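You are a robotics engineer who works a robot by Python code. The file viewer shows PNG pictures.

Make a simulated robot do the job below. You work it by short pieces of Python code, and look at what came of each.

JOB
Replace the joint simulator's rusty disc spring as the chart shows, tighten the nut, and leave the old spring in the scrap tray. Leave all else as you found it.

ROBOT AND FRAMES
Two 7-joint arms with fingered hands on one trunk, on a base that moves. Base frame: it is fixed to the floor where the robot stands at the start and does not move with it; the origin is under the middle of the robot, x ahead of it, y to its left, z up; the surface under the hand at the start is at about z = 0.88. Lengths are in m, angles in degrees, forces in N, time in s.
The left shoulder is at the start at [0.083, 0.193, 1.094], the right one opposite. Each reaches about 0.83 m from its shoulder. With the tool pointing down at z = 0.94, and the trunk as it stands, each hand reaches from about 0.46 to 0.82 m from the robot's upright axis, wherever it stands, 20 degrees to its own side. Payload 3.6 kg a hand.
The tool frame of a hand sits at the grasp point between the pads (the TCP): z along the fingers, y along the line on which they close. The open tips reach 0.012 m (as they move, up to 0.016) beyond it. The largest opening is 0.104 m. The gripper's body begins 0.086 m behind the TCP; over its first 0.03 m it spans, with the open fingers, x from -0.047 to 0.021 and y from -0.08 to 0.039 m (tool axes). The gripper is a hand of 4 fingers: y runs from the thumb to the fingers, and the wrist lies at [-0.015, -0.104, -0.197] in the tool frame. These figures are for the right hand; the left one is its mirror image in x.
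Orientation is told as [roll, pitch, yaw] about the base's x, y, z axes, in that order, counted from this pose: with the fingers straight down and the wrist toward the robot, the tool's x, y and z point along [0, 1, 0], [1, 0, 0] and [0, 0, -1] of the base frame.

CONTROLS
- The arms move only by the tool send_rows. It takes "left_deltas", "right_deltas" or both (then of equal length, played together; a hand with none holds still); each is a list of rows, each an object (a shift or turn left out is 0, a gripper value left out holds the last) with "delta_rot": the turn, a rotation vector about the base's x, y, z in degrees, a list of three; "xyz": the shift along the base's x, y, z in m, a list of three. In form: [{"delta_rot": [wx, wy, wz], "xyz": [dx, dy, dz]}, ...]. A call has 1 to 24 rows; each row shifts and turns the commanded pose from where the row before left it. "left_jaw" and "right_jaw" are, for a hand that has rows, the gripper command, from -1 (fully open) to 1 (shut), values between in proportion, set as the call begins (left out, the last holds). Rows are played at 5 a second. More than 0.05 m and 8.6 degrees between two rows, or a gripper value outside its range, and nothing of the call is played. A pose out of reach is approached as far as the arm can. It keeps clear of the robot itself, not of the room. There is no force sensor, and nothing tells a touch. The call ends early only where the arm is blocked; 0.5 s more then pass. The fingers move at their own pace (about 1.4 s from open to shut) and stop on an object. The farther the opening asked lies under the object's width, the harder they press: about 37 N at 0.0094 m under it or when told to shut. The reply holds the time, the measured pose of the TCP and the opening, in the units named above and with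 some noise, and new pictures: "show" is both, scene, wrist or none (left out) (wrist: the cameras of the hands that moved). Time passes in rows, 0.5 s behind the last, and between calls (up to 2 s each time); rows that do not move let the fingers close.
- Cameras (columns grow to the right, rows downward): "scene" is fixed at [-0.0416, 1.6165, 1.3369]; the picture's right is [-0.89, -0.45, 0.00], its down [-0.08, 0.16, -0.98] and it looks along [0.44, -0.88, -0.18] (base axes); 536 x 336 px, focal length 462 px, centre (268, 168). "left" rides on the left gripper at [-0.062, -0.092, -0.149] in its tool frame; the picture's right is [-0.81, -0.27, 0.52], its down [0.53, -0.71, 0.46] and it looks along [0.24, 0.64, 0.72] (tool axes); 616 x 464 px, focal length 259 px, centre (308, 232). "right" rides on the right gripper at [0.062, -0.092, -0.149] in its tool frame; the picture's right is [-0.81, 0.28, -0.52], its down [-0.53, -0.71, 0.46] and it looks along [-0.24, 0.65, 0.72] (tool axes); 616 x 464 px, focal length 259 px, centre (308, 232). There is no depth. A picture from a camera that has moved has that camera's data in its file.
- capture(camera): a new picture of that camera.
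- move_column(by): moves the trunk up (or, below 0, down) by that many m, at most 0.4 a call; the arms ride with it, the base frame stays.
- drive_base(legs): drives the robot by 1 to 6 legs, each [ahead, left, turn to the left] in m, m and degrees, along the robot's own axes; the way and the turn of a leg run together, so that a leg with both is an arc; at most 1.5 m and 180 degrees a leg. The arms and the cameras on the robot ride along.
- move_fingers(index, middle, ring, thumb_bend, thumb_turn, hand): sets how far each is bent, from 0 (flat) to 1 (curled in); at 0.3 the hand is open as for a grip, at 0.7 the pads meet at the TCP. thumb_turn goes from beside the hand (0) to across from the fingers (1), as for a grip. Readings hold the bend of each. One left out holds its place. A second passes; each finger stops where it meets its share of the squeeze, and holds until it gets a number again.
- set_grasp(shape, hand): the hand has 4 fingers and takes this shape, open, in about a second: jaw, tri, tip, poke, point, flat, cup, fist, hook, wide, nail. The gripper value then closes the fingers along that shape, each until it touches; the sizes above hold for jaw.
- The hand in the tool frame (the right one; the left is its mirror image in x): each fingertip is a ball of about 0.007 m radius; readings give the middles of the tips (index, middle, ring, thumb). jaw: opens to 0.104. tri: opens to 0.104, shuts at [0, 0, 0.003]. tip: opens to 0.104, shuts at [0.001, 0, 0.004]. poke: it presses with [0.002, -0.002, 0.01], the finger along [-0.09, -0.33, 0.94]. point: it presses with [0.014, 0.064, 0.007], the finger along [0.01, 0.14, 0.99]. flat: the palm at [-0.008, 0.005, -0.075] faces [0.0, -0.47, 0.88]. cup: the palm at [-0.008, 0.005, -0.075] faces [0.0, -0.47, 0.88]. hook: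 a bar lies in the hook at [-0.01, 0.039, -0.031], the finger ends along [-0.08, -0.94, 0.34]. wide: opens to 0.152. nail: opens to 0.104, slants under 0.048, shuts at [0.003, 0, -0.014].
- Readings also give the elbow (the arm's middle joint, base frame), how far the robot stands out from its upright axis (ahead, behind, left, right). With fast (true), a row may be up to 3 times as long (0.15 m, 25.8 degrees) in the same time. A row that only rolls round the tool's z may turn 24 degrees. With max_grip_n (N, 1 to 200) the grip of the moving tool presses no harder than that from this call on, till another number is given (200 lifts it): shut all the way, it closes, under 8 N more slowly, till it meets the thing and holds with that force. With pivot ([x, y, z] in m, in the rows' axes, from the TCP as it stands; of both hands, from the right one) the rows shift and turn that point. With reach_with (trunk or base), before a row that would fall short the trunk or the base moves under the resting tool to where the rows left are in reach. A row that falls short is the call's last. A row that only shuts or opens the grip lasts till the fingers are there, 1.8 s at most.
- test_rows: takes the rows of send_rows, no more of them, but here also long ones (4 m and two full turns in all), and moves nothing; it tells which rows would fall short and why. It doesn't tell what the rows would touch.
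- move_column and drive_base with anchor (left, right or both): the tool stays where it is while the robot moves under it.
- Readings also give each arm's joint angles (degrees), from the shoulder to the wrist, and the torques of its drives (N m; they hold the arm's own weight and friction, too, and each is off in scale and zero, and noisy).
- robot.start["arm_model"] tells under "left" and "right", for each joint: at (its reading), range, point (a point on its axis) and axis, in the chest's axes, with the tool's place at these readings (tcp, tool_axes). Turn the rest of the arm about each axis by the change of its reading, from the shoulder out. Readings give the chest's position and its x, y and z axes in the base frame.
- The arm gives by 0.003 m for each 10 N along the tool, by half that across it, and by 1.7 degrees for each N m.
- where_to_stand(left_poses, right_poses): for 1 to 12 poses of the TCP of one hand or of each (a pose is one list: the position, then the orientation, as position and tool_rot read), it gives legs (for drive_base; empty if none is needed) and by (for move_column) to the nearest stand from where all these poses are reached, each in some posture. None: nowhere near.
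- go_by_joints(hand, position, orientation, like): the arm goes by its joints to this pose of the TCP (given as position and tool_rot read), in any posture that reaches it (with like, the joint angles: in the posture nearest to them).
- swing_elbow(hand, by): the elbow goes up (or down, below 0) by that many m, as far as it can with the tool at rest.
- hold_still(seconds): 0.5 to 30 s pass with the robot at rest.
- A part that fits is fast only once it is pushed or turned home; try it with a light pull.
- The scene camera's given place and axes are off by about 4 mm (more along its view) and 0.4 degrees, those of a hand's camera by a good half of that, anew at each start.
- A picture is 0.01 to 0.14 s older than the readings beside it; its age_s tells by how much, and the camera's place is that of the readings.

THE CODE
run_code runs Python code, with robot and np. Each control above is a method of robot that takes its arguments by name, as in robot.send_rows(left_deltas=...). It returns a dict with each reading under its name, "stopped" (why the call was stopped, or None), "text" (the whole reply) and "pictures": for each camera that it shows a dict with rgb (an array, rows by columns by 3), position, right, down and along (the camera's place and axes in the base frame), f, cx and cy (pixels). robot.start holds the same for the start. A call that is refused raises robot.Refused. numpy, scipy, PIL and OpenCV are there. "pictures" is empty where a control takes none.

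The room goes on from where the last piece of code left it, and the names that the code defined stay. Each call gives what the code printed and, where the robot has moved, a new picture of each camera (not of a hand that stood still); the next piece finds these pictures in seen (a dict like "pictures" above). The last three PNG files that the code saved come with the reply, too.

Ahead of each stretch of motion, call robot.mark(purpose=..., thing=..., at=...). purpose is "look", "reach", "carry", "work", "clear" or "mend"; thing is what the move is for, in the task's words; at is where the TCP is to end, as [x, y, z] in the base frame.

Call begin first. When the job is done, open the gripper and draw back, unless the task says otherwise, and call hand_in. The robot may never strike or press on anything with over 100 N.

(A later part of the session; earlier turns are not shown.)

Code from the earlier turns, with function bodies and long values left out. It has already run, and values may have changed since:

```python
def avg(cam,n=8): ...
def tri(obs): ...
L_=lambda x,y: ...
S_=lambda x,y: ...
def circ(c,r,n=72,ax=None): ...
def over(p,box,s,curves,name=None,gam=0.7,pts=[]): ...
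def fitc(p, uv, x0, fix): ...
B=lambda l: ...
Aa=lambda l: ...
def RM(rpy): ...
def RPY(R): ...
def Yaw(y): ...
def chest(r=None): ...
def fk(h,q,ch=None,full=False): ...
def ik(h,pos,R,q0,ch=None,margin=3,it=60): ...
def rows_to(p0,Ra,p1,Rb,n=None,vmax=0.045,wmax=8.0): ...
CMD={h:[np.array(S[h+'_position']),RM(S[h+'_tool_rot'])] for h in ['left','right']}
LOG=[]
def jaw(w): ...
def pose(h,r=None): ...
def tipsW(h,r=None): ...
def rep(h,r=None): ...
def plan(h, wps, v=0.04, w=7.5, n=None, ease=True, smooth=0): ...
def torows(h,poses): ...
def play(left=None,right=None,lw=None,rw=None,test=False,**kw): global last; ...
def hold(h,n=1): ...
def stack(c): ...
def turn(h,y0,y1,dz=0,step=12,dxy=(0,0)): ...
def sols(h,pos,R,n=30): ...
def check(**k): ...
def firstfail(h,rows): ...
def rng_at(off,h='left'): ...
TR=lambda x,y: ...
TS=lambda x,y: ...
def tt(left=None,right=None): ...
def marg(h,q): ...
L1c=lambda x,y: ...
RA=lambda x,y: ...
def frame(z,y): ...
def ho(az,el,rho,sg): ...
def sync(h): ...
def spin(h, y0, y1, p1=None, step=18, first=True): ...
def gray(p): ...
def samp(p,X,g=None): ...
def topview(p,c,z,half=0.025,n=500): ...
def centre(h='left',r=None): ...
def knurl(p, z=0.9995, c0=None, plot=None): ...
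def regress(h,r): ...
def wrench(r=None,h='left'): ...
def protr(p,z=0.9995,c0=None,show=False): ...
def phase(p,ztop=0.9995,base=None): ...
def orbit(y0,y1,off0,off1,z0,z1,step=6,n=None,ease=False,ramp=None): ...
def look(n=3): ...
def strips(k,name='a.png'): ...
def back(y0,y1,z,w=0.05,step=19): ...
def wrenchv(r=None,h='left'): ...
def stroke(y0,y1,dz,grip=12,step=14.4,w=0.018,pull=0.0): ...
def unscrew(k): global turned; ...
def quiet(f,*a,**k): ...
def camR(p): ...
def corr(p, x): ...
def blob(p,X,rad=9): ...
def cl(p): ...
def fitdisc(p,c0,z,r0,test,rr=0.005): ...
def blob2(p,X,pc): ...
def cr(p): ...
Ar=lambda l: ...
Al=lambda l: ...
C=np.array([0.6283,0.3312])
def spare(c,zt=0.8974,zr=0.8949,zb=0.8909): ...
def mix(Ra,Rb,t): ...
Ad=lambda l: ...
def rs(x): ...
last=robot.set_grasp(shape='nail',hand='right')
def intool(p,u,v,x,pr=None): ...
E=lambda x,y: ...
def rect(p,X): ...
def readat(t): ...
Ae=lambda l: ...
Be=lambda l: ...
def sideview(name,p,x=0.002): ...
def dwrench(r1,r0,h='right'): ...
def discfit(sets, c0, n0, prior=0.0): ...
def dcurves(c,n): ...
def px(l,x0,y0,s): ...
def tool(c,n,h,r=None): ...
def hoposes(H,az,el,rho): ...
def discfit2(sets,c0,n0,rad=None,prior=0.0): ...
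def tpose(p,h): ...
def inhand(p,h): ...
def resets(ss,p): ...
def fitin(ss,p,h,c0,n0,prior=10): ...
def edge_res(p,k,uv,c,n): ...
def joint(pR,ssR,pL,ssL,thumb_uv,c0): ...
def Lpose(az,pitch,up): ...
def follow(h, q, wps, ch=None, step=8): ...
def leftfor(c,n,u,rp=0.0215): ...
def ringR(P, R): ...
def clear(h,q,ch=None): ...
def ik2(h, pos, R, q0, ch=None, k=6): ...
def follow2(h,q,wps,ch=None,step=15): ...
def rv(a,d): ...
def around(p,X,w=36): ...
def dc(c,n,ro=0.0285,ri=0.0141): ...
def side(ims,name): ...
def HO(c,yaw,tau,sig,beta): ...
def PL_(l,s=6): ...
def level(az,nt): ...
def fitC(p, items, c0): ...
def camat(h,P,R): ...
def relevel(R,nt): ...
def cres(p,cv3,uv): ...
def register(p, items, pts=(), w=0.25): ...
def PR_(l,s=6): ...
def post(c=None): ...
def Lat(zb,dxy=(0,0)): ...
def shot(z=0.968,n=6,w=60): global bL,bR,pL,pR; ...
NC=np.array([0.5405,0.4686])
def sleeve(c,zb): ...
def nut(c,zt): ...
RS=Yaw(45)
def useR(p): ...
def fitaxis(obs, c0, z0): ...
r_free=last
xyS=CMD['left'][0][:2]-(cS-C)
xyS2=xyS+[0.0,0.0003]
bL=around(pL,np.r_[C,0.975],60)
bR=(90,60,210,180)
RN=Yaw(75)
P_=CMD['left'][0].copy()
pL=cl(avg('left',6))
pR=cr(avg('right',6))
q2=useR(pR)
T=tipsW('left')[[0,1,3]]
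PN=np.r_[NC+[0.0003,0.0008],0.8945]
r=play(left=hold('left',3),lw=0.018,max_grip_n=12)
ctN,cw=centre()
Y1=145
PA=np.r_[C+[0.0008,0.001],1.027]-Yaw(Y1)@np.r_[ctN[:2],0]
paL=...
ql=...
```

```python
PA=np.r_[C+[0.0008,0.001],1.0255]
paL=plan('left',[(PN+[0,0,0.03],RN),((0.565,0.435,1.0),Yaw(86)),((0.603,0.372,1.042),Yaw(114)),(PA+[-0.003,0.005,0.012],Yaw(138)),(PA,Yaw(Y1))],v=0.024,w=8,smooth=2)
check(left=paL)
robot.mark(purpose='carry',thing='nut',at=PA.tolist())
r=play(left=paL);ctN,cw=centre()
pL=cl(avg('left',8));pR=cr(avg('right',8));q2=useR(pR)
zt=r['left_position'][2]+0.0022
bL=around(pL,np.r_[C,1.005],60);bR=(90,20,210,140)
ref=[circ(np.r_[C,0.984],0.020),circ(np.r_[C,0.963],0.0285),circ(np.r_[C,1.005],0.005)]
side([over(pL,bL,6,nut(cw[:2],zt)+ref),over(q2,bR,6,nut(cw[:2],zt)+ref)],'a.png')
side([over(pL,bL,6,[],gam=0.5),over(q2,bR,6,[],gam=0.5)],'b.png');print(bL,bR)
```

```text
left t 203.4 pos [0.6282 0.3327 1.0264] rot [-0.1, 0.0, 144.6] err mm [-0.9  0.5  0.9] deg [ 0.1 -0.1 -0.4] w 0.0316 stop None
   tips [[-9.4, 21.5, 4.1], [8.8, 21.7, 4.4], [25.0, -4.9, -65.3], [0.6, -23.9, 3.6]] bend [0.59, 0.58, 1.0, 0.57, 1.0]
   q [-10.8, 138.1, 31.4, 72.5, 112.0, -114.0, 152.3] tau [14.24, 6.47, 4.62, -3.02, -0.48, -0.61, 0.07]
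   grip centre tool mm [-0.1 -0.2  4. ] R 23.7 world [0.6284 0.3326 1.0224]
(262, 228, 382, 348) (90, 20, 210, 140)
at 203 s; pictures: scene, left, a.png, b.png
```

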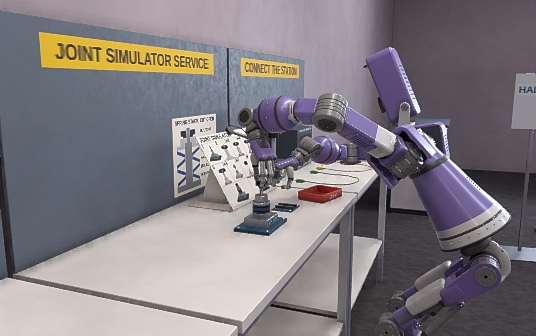

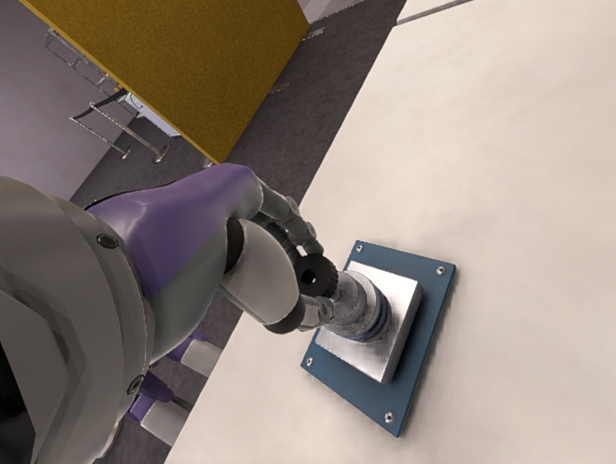

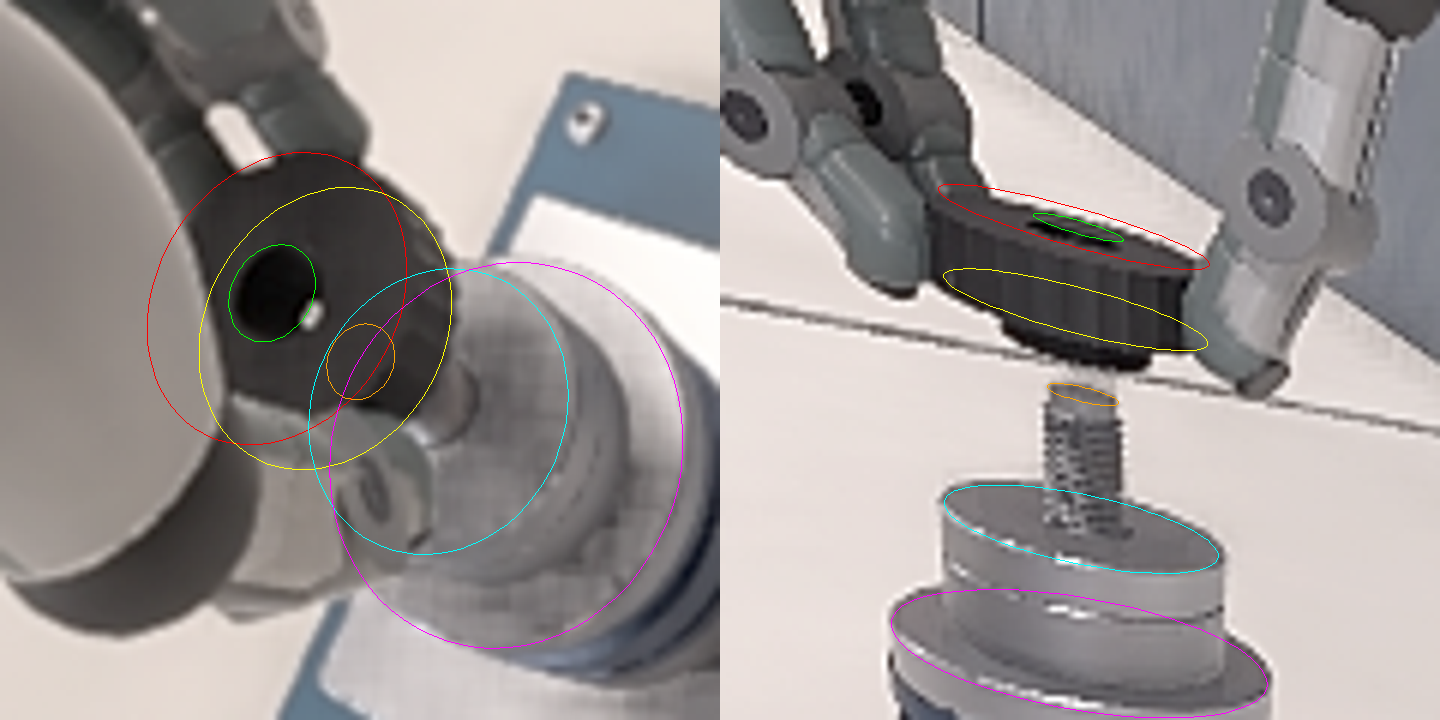

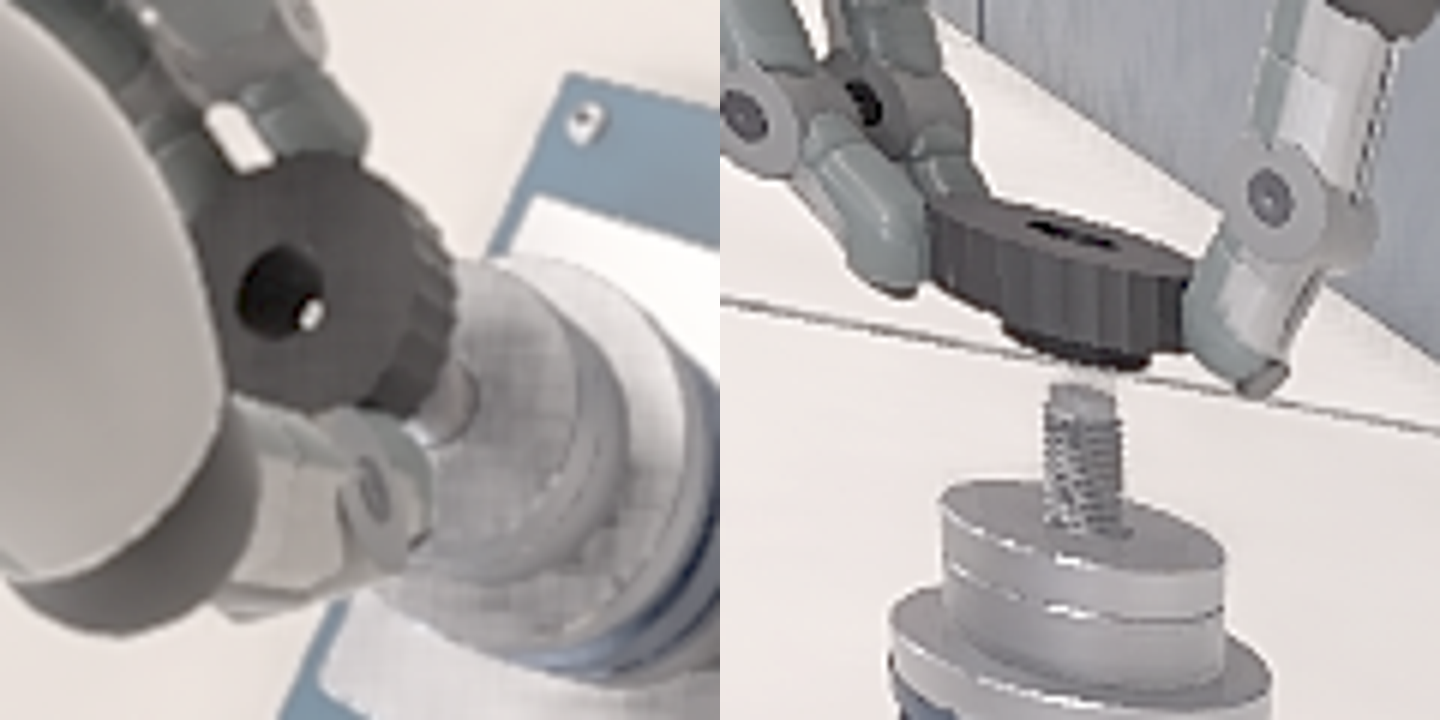

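```python
qL=register(pL,[(0.984,0.0205,PL_([(520,285),(565,340),(574,420),(545,495),(490,540)])),(0.963,0.029,PL_([(600,290),(665,350),(687,440),(660,540),(590,615),(490,647)]))],w=0.5)
X,e=tri([(qL,*PL_([(281,292)])[0]),(q2,*PR_([(1073,234)])[0])]);print('hole top',np.round((X[:2]-C)*1000,1),X[2],e)
obs=[(q2,0,0.018,PR_([(940,212),(1000,238),(1100,265),(1170,277)])),(q2,-0.0155,0.010,PR_([(1003,328),(1151,360),(1060,360),(1120,371)])),
     (qL,0,0.018,PL_([(250,172),(310,150),(370,172),(412,240),(405,320),(370,385)])),(qL,0,0.006,PL_([(238,300),(255,258),(285,245),(320,285),(270,339)]))]
cN,zN=fitaxis(obs,C,zt)
side([over(qL,bL,6,nut(cN,zN)+ref),over(q2,bR,6,nut(cN,zN)+ref+[circ(np.r_[cN,zN-0.0155],0.010)])],'a.png')
```

```text
camera shift mm [ 0.5 -0.3  1.2] rms 0.56
hole top [-0.4  1.9] 1.0272606739655368 [[-0.3, -0.2], [0.2, 0.2]]
   off axis mm [-0.6  1.9] z 1.0269 rms 0.32
at 203 s; pictures: a.png
```

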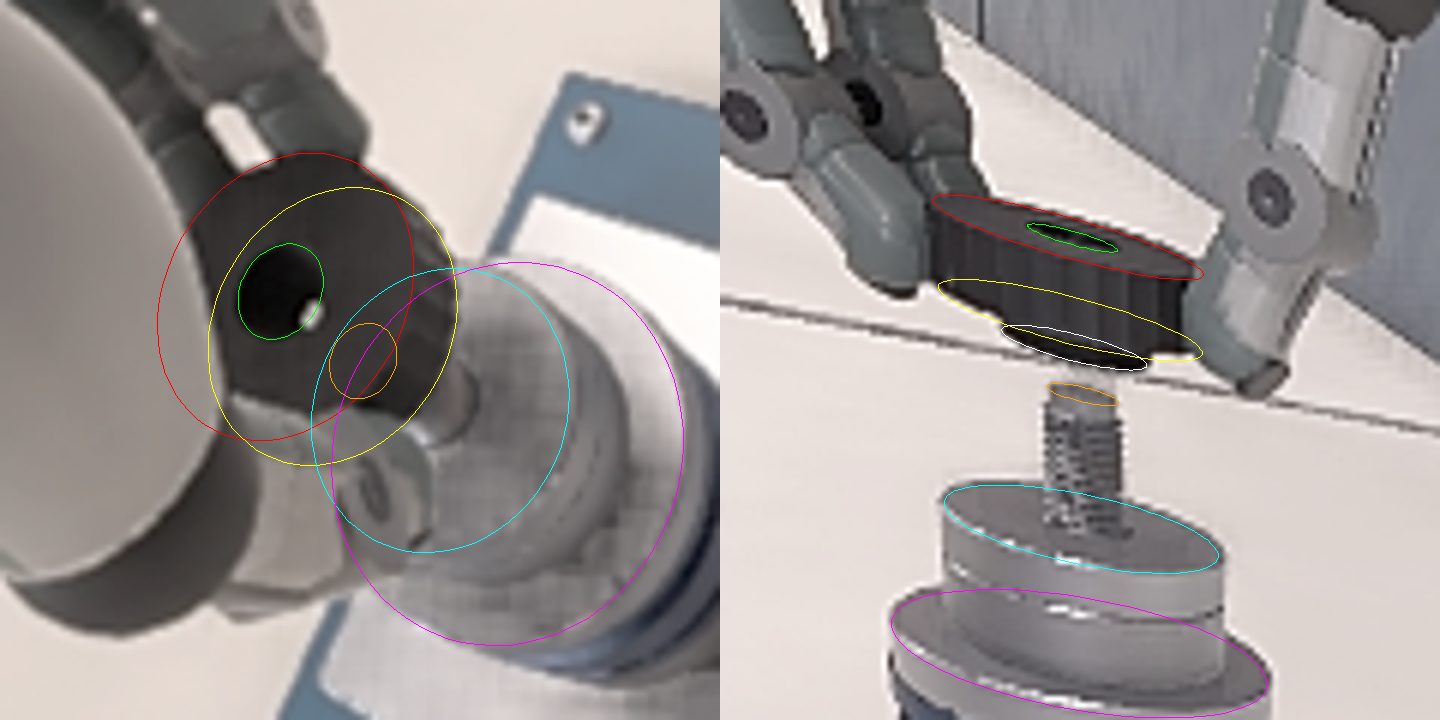

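```python
r_free=last
xyN=CMD['left'][0][:2]-(cN-C);dzN=zN-CMD['left'][0][2]   # nut top = commanded z + dzN
robot.mark(purpose='carry',thing='nut',at=[xyN[0],xyN[1],1.006])
paL=[(np.r_[xyN,z],Yaw(Y1)) for z in (1.0235,1.021,1.0185,1.016,1.0135)]
r=play(left=paL);dwrench(r,r_free,'left');centre()
pL=cl(avg('left',5));pR=cr(avg('right',5));q2=useR(pR)
zt=1.0135+dzN;bL=around(pL,np.r_[C,1.005],45)
side([over(pL,bL,8,[],gam=0.5),over(q2,bR,6,nut(C,zt),gam=0.5)],'a.png')
```

```text
left t 204.7 pos [0.63   0.3311 1.0136] rot [-0.2, 0.0, 144.5] err mm [0.3 0.8 0.1] deg [ 0.2 -0.1 -0.5] w 0.0316 stop None
   tips [[-9.4, 21.5, 4.1], [8.8, 21.7, 4.4], [25.0, -4.9, -65.3], [0.6, -23.9, 3.6]] bend [0.59, 0.58, 1.0, 0.57, 1.0]
   q [-11.8, 137.8, 31.4, 73.6, 112.0, -112.6, 153.4] tau [13.71, 6.72, 4.64, -3.29, -0.28, -0.63, 0.07]
   dF [-0.2 -0.5 -0.3]
   grip centre tool mm [-0.1 -0.2  4. ] R 23.7 world [0.6302 0.331  1.0096]
at 205 s; pictures: scene, left, a.png
```

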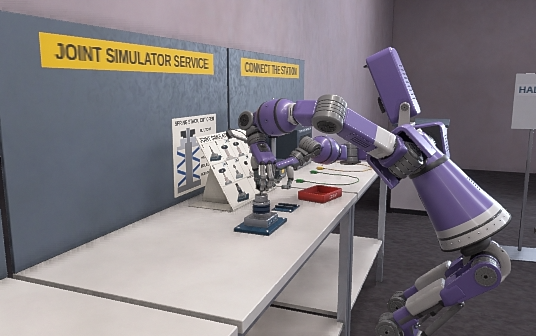

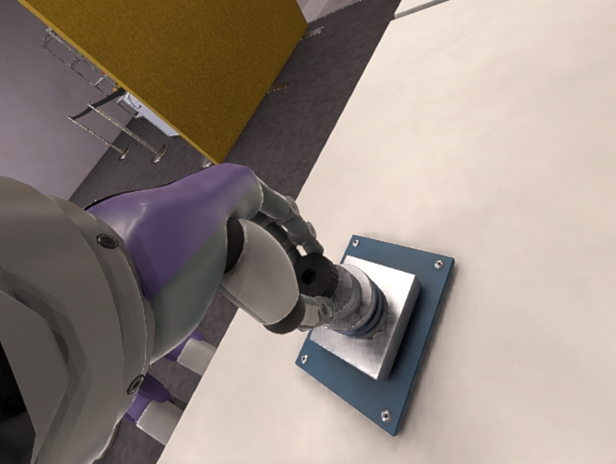

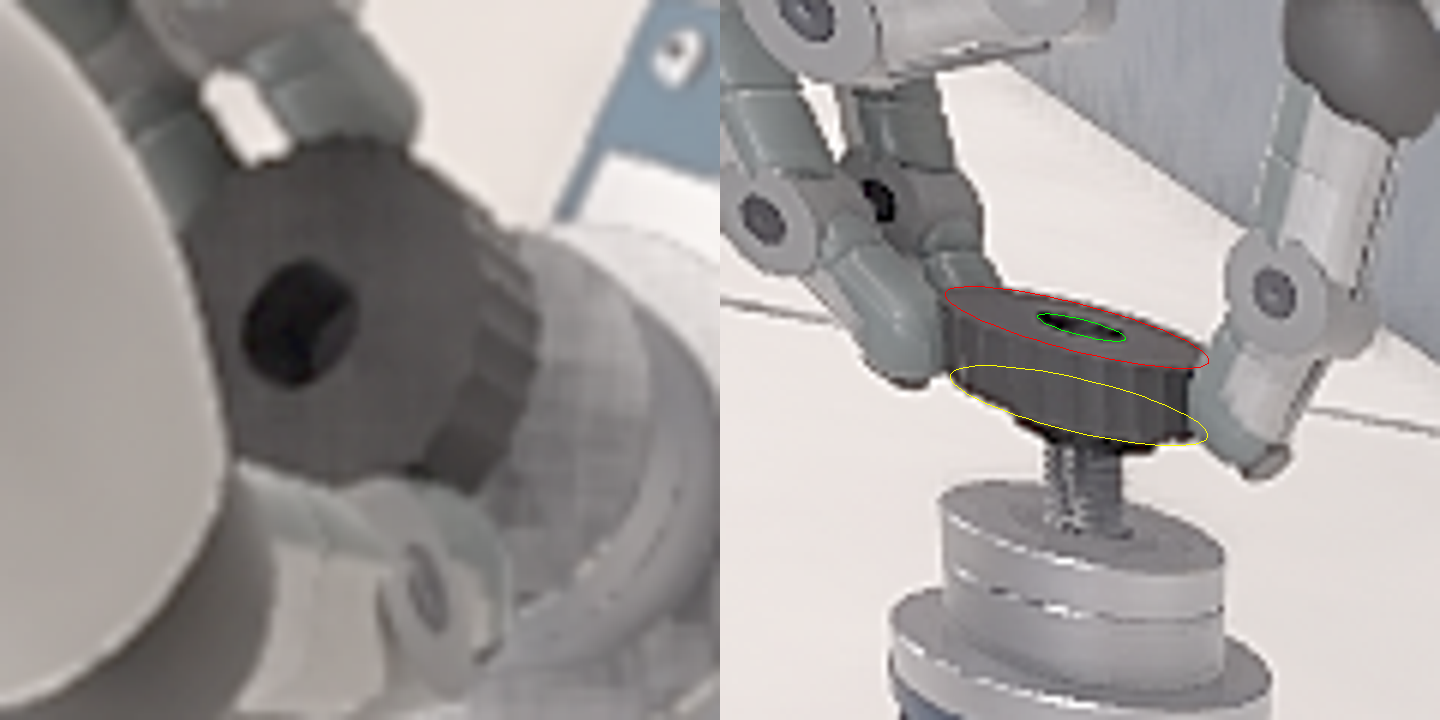

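```python
paL=[(np.r_[xyN,z],Yaw(Y1)) for z in (1.011,1.0085,1.006,1.0045)]
r=play(left=paL);dwrench(r,r_free,'left');centre()
def nutz(q,name=None,z0=1.003):
    # height of the nut's top from the right camera: edge score of the near top edge
    pass
pL=cl(avg('left',5));pR=cr(avg('right',6));q2=useR(pR)
zt=1.0045+dzN;bL=around(pL,np.r_[C,1.0],45);bN=(115,55,187,127)
side([over(pL,bL,8,[],gam=0.5),over(q2,bN,10,nut(C,zt),gam=0.5)],'a.png');print(zt)
```

```text
left t 205.8 pos [0.6289 0.331  1.0054] rot [-0.2, -0.1, 144.5] err mm [-0.8  0.7  0.9] deg [ 0.2 -0.  -0.5] w 0.0316 stop None
   tips [[-9.4, 21.5, 4.1], [8.8, 21.7, 4.4], [25.0, -4.9, -65.3], [0.6, -23.9, 3.6]] bend [0.59, 0.59, 1.0, 0.57, 1.0]
   q [-12.2, 137.4, 31.2, 74.5, 111.8, -111.6, 154.2] tau [12.35, 7.11, 4.93, -2.31, 0.63, -0.68, -0.1]
   dF [-1.6 -3.7 -2.5]
   grip centre tool mm [-0.1 -0.2  4. ] R 23.7 world [0.6291 0.3309 1.0014]
1.005861391212238
at 206 s; pictures: scene, left, a.png
```

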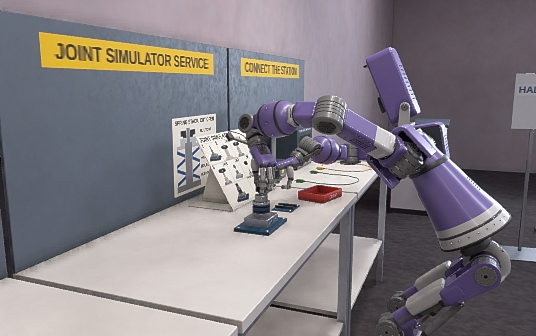

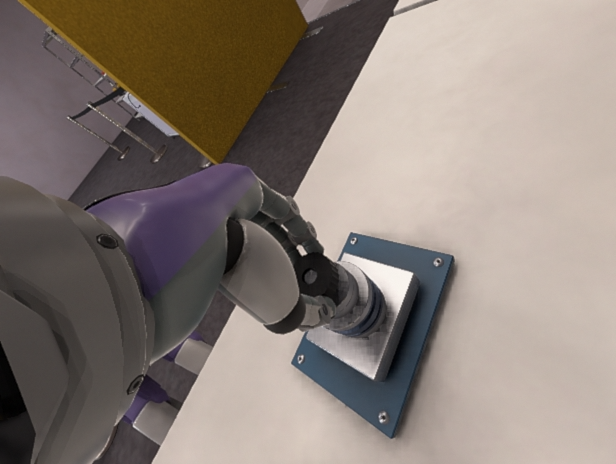

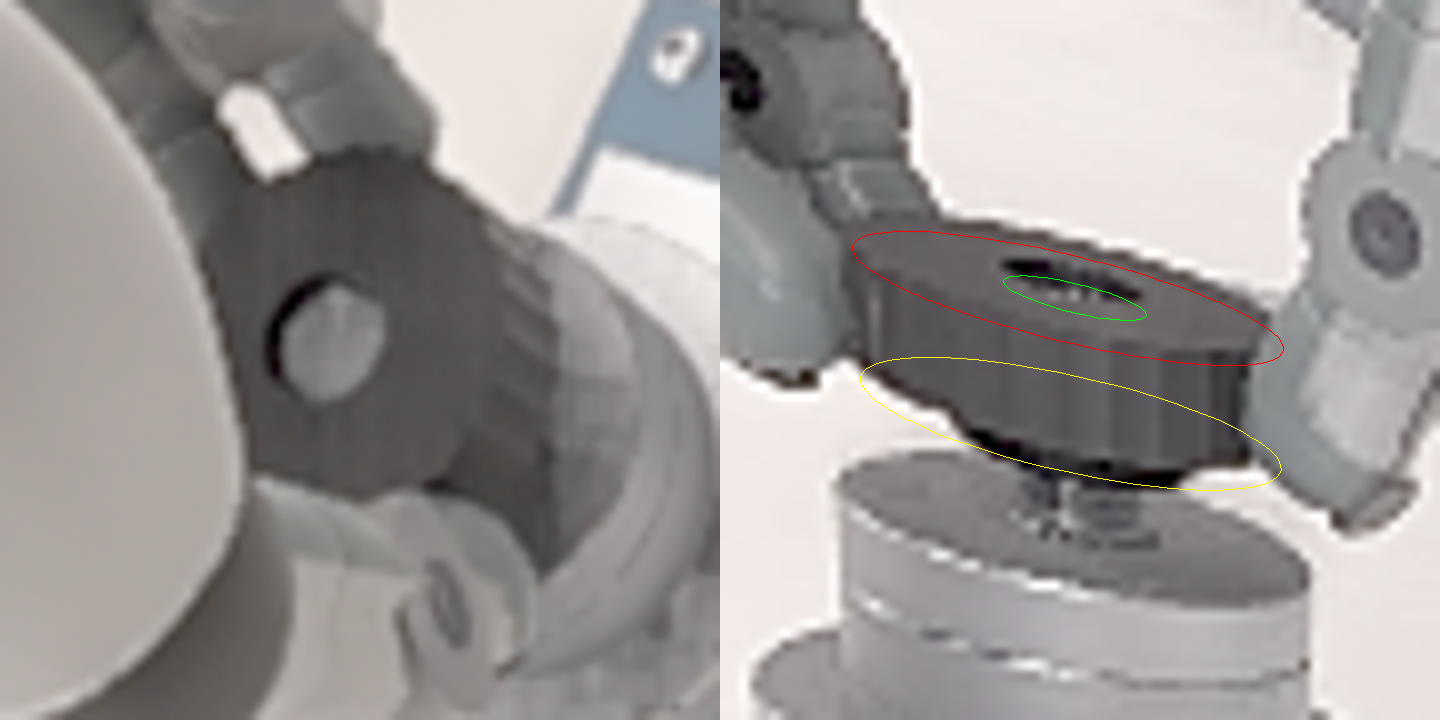

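```python
def cw_stroke(y0,y1,z1,pre=3,grip=12,w=0.018,step=15.5,xy=None):
    xy=C+[0.0005,0.0002] if xy is None else xy
    z0=CMD['left'][0][2];n=int(np.ceil((y0-y1-12)/step));pm=np.r_[xy,(z0+z1)/2]
    pa=hold('left',pre)[:pre]+[(pm,Yaw(y0-6))]+[(pm,Yaw(y0-6-(y0-y1-12)*(i+1)/n)) for i in range(n)]+[(np.r_[xy,z1],Yaw(y1))]
    check(left=pa);r=play(left=pa,lw=w,max_grip_n=grip);centre();wrench();return r
robot.mark(purpose='work',thing='nut',at=[C[0],C[1],1.003])
r=cw_stroke(145,-125,1.0032,pre=0)
pL=cl(avg('left',5));pR=cr(avg('right',6));q2=useR(pR)
bL=around(pL,np.r_[C,1.0],45)
side([over(pL,bL,8,[],gam=0.5),over(q2,bN,10,nut(C,1.0062),gam=0.5)],'a.png')
```

```text
left t 210.0 pos [0.6275 0.33   1.004 ] rot [0.2, -0.4, -125.7] err mm [-1.3 -1.4  0.8] deg [-0.4  0.1 -0.7] w 0.0319 stop None
   tips [[-8.9, 20.6, 2.8], [8.1, 20.9, 2.7], [24.4, -4.3, -65.2], [0.6, -23.9, 3.6]] bend [0.59, 0.6, 1.0, 0.57, 1.0]
   q [-23.9, 131.4, 37.3, 44.5, 149.1, -116.0, -134.8] tau [13.3, 7.85, 3.49, -2.09, 0.63, -0.26, -0.03]
   grip centre tool mm [-0.  -0.8  3. ] R 23.1 world [0.6279 0.3306 1.001 ]
   F(hand on thing) [ 0.4 -2.6 -2.4] Mz -0.06 resid [-0.1   0.57 -0.62 -0.16  0.01 -0.01  0.  ]
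at 210 s; pictures: scene, left, a.png
```

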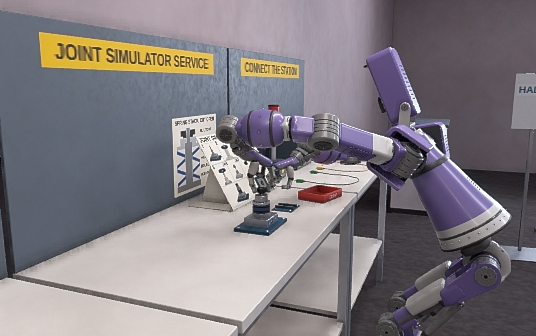

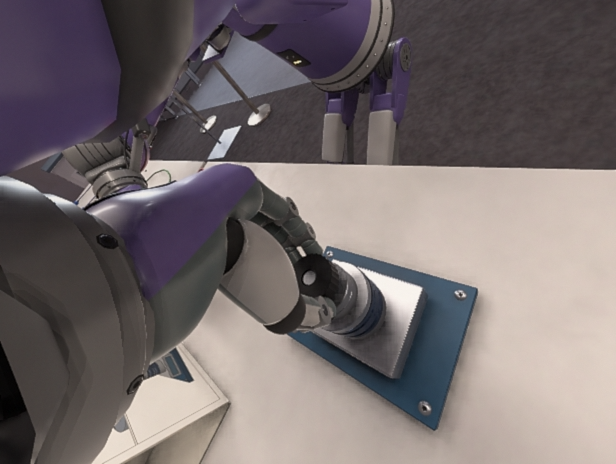

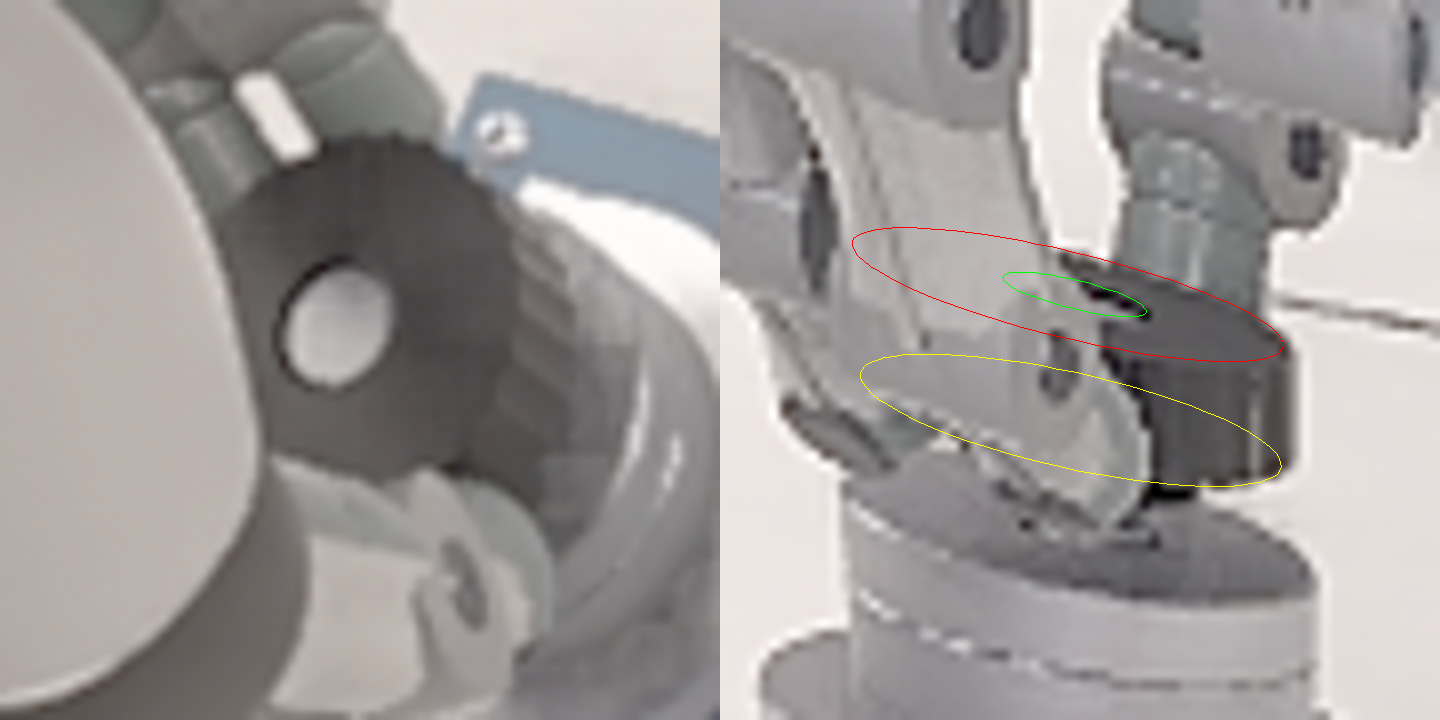

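```python
ztop=1.0062;ims=[]
for k in range(2):
    robot.mark(purpose='work',thing='nut',at=[C[0],C[1],ztop-0.0025])
    quiet(back,-125,145,ztop-0.0012)
    r=cw_stroke(145,-125,ztop-0.0025);ztop-=0.00131
    pL=cl(avg('left',4));pR=cr(avg('right',4));q2=useR(pR)
    ims+=[over(pL,around(pL,np.r_[C,1.0],36),5,[],gam=0.5),over(q2,bN,5,nut(C,ztop),gam=0.5)]
    if r['stopped']: break
side(ims,'a.png');print(ztop)
```

```text
left t 214.9 pos [0.6276 0.3304 1.0051] rot [-0.2, 0.1, 144.6] err mm [-0.7 -0.8  0.1] deg [ 0.1 -0.2 -0.4] w 0.0501 stop None
   tips [[-7.9, 32.1, 3.9], [9.4, 32.2, 3.3], [24.4, -7.6, -55.9], [0.5, -33.1, 2.3]] bend [0.51, 0.51, 0.95, 0.51, 1.0]
left t 221.0 pos [0.6288 0.3311 1.0028] rot [0.0, -0.1, -125.8] err mm [ 0.  -0.3 -0.9] deg [-0.1  0.1 -0.8] w 0.0314 stop None
   tips [[-8.2, 22.1, 4.0], [9.7, 21.8, 3.2], [24.5, -3.8, -66.4], [0.4, -23.1, 2.5]] bend [0.59, 0.59, 1.0, 0.58, 1.0]
   q [-23.0, 131.8, 35.5, 44.8, 150.0, -115.4, -135.1] tau [16.33, 7.26, 4.41, -2.99, 0.67, -1.22, 0.13]
   grip centre tool mm [0.4 0.3 3.2] R 23.4 world [0.6289 0.3306 0.9996]
   F(hand on thing) [-1.3 -0.7  5. ] Mz -0.04 resid [ 0.2  -0.21 -0.24  0.06  0.02  0.01 -0.  ]
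left t 226.2 pos [0.628  0.3318 1.0032] rot [0.0, 0.0, 144.3] err mm [-0.3  0.6 -0.5] deg [ 0.   0.  -0.7] w 0.0507 stop None
   tips [[-8.7, 32.8, 2.7], [9.0, 32.0, 3.8], [24.6, -6.8, -55.9], [-0.4, -33.7, 2.5]] bend [0.51, 0.51, 0.95, 0.51, 1.0]
left t 231.8 pos [0.6288 0.3311 1.0017] rot [0.0, 0.1, -125.8] err mm [ 0.  -0.3 -0.7] deg [ 0.1 -0.1 -0.8] w 0.0307 stop None
   tips [[-9.0, 21.5, 4.1], [7.3, 21.6, 2.8], [26.0, -2.7, -65.2], [1.4, -22.7, 3.4]] bend [0.58, 0.59, 1.0, 0.58, 1.0]
   q [-23.2, 131.5, 36.0, 45.0, 149.5, -115.3, -135.1] tau [13.82, 7.76, 3.93, -3.11, 0.21, -0.6, 0.11]
   grip centre tool mm [-0.7  0.1  3.4] R 22.9 world [0.6281 0.3314 0.9983]
   F(hand on thing) [-0.1  0.4  0.4] Mz 0.02 resid [-0.55  1.07  0.06 -0.24 -0.04 -0.03  0.  ]
1.0035800000000001
at 232 s; pictures: scene, a.png
```

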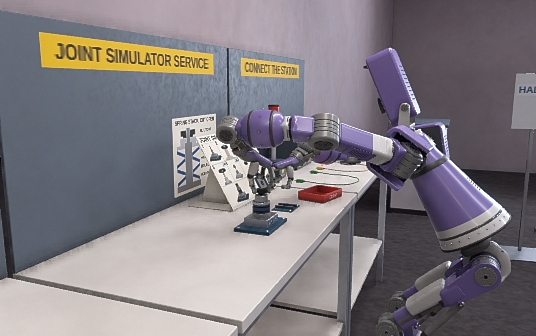

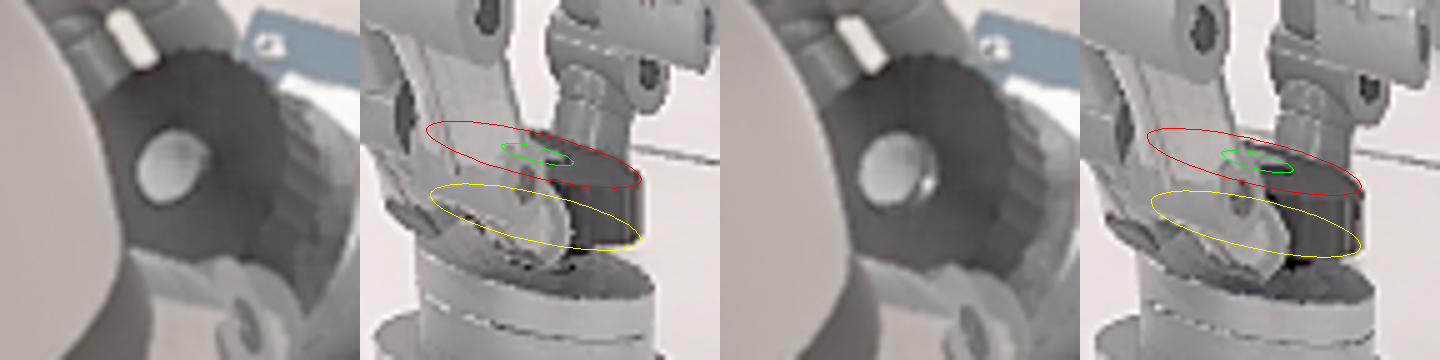

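```python
pair=side
import linecache,re
for k,v in list(linecache.cache.items()):
    try: src=''.join(v[2])
    except Exception: continue
    m=re.search(r'^def side\(p.*?(?=^\S)',src+'\nX',re.S|re.M)
    if m: oldside=m.group(0)
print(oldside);exec(oldside)
robot.mark(purpose='work',thing='nut',at=[C[0],C[1],ztop-0.0025])
quiet(back,-125,145,ztop-0.0012)
r=cw_stroke(145,-125,ztop-0.0025);ztop-=0.00131
assert not r['stopped']
quiet(back,-125,145,ztop-0.0012)
pL=cl(avg('left',6));pR=cr(avg('right',8));q2=useR(pR)
print(ztop,protr(pL,ztop)[0])
pair([over(pL,around(pL,np.r_[C,1.0],36),10,[],gam=0.5),over(q2,bN,10,nut(C,ztop)+[circ(np.r_[C,ztop-0.0155],0.010),circ(np.r_[C,0.984],0.0205)],gam=0.5)],'a.png')
over(q2,bN,12,[],name='b.png',gam=0.5)
```

```text
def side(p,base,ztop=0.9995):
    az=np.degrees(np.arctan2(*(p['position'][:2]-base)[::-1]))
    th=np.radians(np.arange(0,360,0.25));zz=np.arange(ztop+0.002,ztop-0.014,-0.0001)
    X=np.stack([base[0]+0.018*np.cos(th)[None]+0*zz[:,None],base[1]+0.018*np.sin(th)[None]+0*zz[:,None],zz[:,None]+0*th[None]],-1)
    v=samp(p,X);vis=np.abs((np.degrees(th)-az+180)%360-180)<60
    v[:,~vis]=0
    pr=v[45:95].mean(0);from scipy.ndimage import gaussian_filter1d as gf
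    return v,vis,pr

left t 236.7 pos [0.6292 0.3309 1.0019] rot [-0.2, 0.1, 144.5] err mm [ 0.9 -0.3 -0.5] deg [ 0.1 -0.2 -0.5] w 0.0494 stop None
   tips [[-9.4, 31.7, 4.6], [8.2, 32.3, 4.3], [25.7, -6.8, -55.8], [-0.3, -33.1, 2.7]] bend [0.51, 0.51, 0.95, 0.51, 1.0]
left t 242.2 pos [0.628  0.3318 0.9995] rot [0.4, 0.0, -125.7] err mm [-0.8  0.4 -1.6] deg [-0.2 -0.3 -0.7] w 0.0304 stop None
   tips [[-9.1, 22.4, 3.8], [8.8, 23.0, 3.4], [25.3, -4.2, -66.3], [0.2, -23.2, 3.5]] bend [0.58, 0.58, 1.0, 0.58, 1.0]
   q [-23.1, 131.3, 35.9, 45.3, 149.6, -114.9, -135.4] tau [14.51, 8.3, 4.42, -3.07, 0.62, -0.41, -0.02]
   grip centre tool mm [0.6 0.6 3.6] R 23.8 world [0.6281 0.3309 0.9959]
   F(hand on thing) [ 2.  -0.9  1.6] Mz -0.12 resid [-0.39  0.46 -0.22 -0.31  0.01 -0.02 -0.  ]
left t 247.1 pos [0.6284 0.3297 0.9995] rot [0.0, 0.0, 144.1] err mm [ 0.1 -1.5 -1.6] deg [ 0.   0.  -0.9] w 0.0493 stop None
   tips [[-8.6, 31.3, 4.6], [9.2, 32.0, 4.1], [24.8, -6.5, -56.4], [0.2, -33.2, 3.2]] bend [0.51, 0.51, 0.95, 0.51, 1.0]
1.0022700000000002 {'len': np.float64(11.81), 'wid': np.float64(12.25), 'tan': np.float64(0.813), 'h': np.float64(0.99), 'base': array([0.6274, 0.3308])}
at 247 s; pictures: scene, left, a.png, b.png
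```

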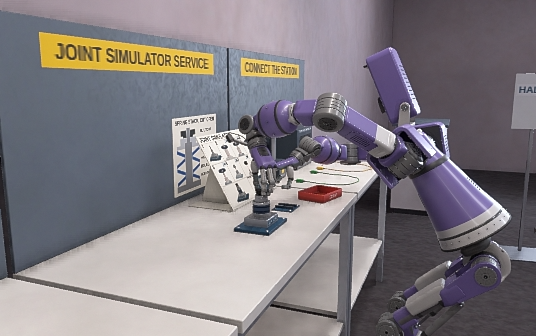

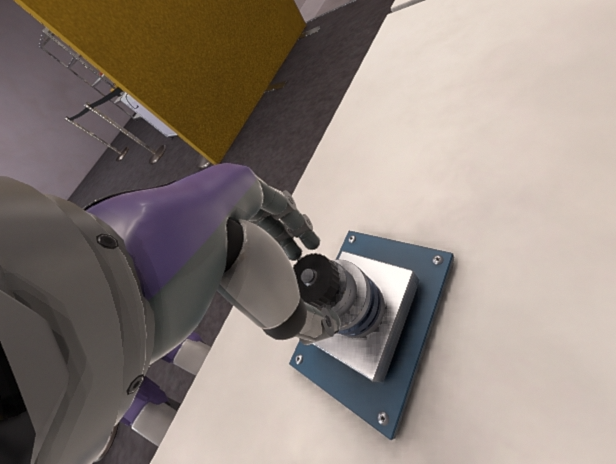

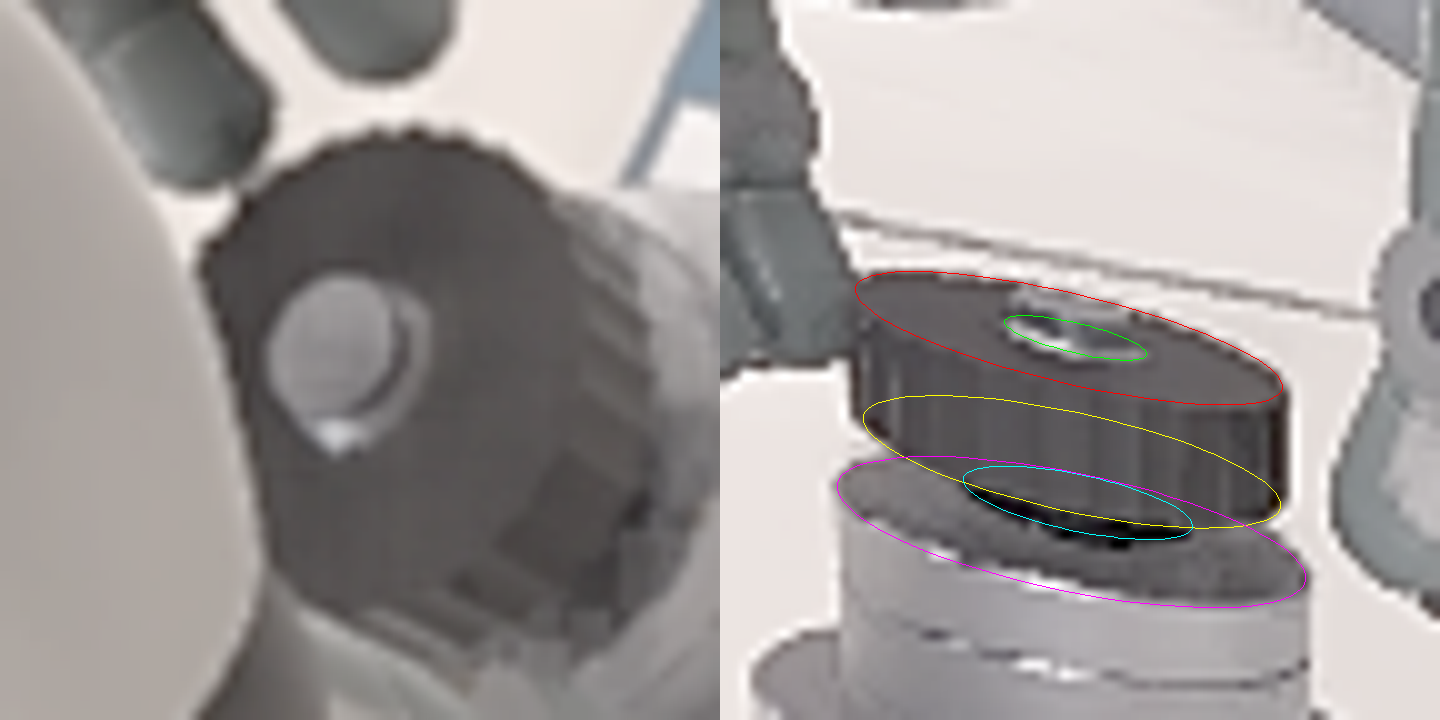

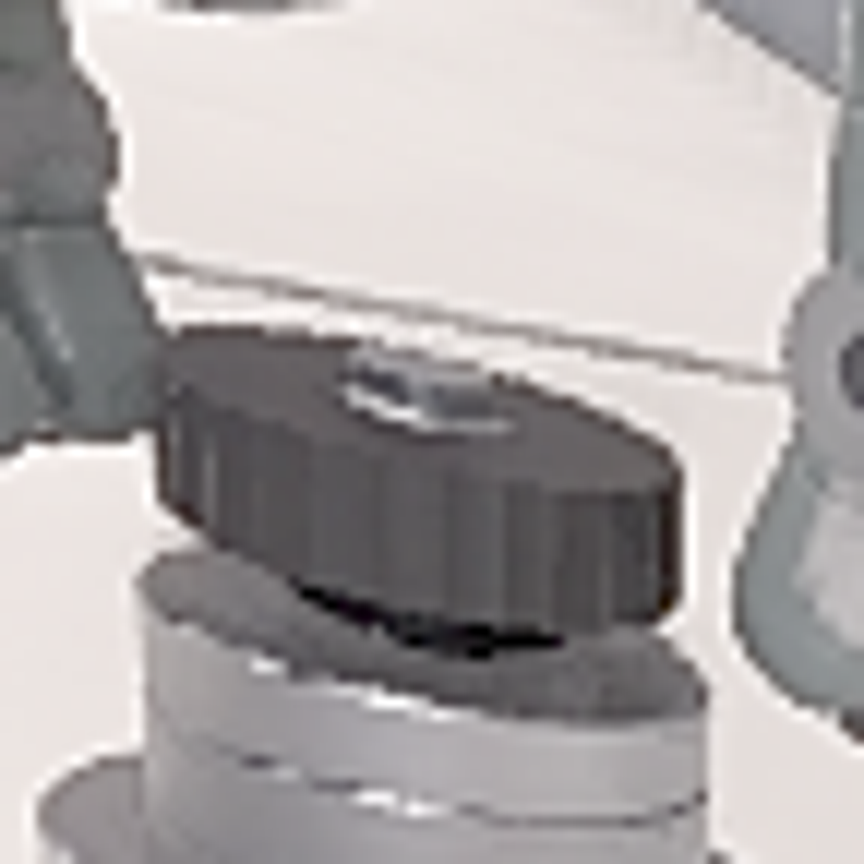

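```python
ztop=1.0021
robot.mark(purpose='work',thing='nut',at=[C[0],C[1],ztop-0.002])
r=cw_stroke(145,-125,ztop-0.002);ztop-=0.00131
assert not r['stopped']
quiet(back,-125,145,ztop-0.0007)
pL=cl(avg('left',6));pR=cr(avg('right',8));q2=useR(pR)
print(ztop,protr(pL,ztop)[0])
pair([over(pL,around(pL,np.r_[C,1.0],36),10,[],gam=0.5),over(q2,bN,10,nut(C,ztop)+[circ(np.r_[C,ztop-0.0155],0.010),circ(np.r_[C,0.984],0.0205)],gam=0.5)],'a.png')
over(q2,bN,12,[],name='b.png',gam=0.5)
for r_ in LOG:
    if r_['clock']<45: print(r_['clock'],r_['left_position'],r_['left_tool_rot'],r_['left_width'],np.round(np.array(r_['left_fingertips'])[[0,1,3]]*1000,1).tolist(),r_['left_joint torques'][6])
```

```text
left t 252.6 pos [0.6277 0.3304 0.9987] rot [0.6, -0.2, -126.0] err mm [-1.1 -1.  -1.4] deg [-0.5 -0.4 -1. ] w 0.029 stop None
   tips [[-9.0, 21.4, 3.9], [8.8, 22.1, 3.8], [24.3, -4.1, -65.9], [0.3, -23.0, 2.9]] bend [0.58, 0.59, 1.0, 0.58, 1.0]
   q [-24.0, 131.2, 36.6, 45.1, 149.3, -114.9, -135.6] tau [13.81, 7.28, 3.59, -2.89, 0.24, 0.14, -0.11]
   grip centre tool mm [0.7 0.3 3.5] R 23.3 world [0.6282 0.3297 0.9952]
   F(hand on thing) [ 3.2  0.3 -1.6] Mz -0.17 resid [-0.04  0.06 -0.48 -0.16  0.03 -0.   -0.  ]
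left t 257.5 pos [0.6278 0.3292 0.9995] rot [-0.1, 0.1, 143.9] err mm [-0.5 -2.  -0.6] deg [ 0.  -0.1 -1.1] w 0.0496 stop None
   tips [[-8.6, 32.1, 4.3], [9.0, 32.7, 4.5], [25.0, -7.0, -55.1], [0.1, -33.0, 3.1]] bend [0.5, 0.5, 0.95, 0.5, 1.0]
1.00079 {'len': np.float64(14.24), 'wid': np.float64(12.45), 'tan': np.float64(0.819), 'h': np.float64(3.96), 'base': array([0.6285, 0.3316])}
3.6 [0.6296, 0.3282, 1.0385] [-0.1, -0.4, -69.9] 0.0603 [[-9.5, 36.2, 4.3], [9.3, 36.7, 3.9], [-0.5, -38.0, 3.2]] 0.08
4.8 [0.6287, 0.3297, 0.9983] [-0.1, 0.0, -69.7] 0.0603 [[-9.5, 36.2, 4.3], [9.3, 36.7, 3.9], [-0.5, -38.0, 3.2]] 0.05
6.7 [0.6284, 0.3301, 0.9982] [-0.1, -0.1, -69.6] 0.0258 [[-10.2, 20.0, 3.8], [9.8, 19.9, 2.7], [-0.3, -23.0, 3.0]] 0.05
10.4 [0.6331, 0.3407, 0.9974] [-0.9, -0.5, 91.4] 0.0053 [[-7.5, 8.2, 2.7], [4.7, 11.3, 2.6], [10.0, 14.0, -9.8]] -0.51
11.5 [0.6312, 0.3387, 1.0226] [-0.2, -0.1, 76.9] 0.0001 [[-3.1, -12.1, -3.9], [7.9, 7.8, 4.2], [12.8, 11.9, -8.4]] 0.01
19.4 [0.6305, 0.3274, 1.0226] [0.1, -0.1, -120.1] 0.0575 [[-9.3, 35.6, 3.4], [8.5, 35.6, 4.1], [-0.1, -37.0, 3.0]] 0.08
20.5 [0.6282, 0.3275, 0.9976] [-0.1, 0.1, -120.1] 0.0575 [[-9.3, 35.6, 3.4], [8.5, 35.6, 4.1], [-0.1, -37.0, 3.0]] 0.07
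21.8 [0.6298, 0.3301, 0.9976] [-0.1, 0.2, -120.0] 0.0261 [[-8.0, 21.4, 2.7], [9.2, 19.5, 2.3], [1.4, -23.1, 2.9]] 0.19
24.9 [0.6345, 0.3312, 0.9971] [-0.3, -0.3, -37.7] 0.0193 [[-9.0, 18.1, 4.2], [9.5, 14.8, 2.5], [15.9, -13.0, -0.8]] 0.61
26.0 [0.6297, 0.3306, 0.9982] [0.1, -0.2, -60.1] 0.0458 [[-8.6, 31.8, 3.3], [9.1, 32.0, 3.6], [5.7, -30.5, 2.0]] 0.05
27.3 [0.6287, 0.3306, 0.9969] [0.1, 0.1, -60.1] 0.0267 [[-8.8, 20.0, 2.6], [9.2, 19.7, 1.3], [1.1, -23.3, 1.4]] 0.11
28.1 [0.6287, 0.3301, 0.997] [-0.2, 0.0, -54.5] 0.025 [[-10.1, 20.1, 4.7], [7.6, 21.4, 3.8], [2.8, -22.8, 0.8]] 0.21
28.8 [0.6287, 0.3301, 0.997] [-0.3, 0.2, -48.9] 0.0252 [[-8.8, 20.7, 3.2], [9.9, 19.7, 3.5], [3.7, -23.0, 1.5]] 0.26
29.7 [0.6279, 0.3284, 0.9962] [-0.1, 0.2, -37.0] 0.0249 [[-8.3, 19.0, 3.3], [10.5, 20.0, 3.1], [10.2, -22.3, 1.8]] 0.65
30.6 [0.6307, 0.332, 0.9974] [0.1, 0.1, -27.4] 0.0249 [[-7.1, 21.1, 3.6], [10.5, 18.5, 3.4], [-1.4, -23.7, 2.8]] 0.74
32.6 [0.6277, 0.3331, 0.9971] [0.4, 0.0, 32.9] 0.0256 [[-9.1, 21.4, 3.4], [8.8, 18.5, 1.8], [-1.5, -22.9, 3.2]] 0.58
35.3 [0.624, 0.3277, 0.9981] [0.1, 0.0, 120.1] 0.0258 [[-7.1, 22.7, 3.8], [10.0, 17.8, 2.6], [-6.6, -22.1, 3.3]] 0.33
39.6 [0.6301, 0.3285, 0.9984] [-0.2, -0.3, -120.2] 0.0504 [[-8.7, 32.3, 4.6], [9.7, 32.4, 3.9], [0.5, -32.8, 3.2]] 0.07
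at 258 s; pictures: scene, a.png, b.png
```

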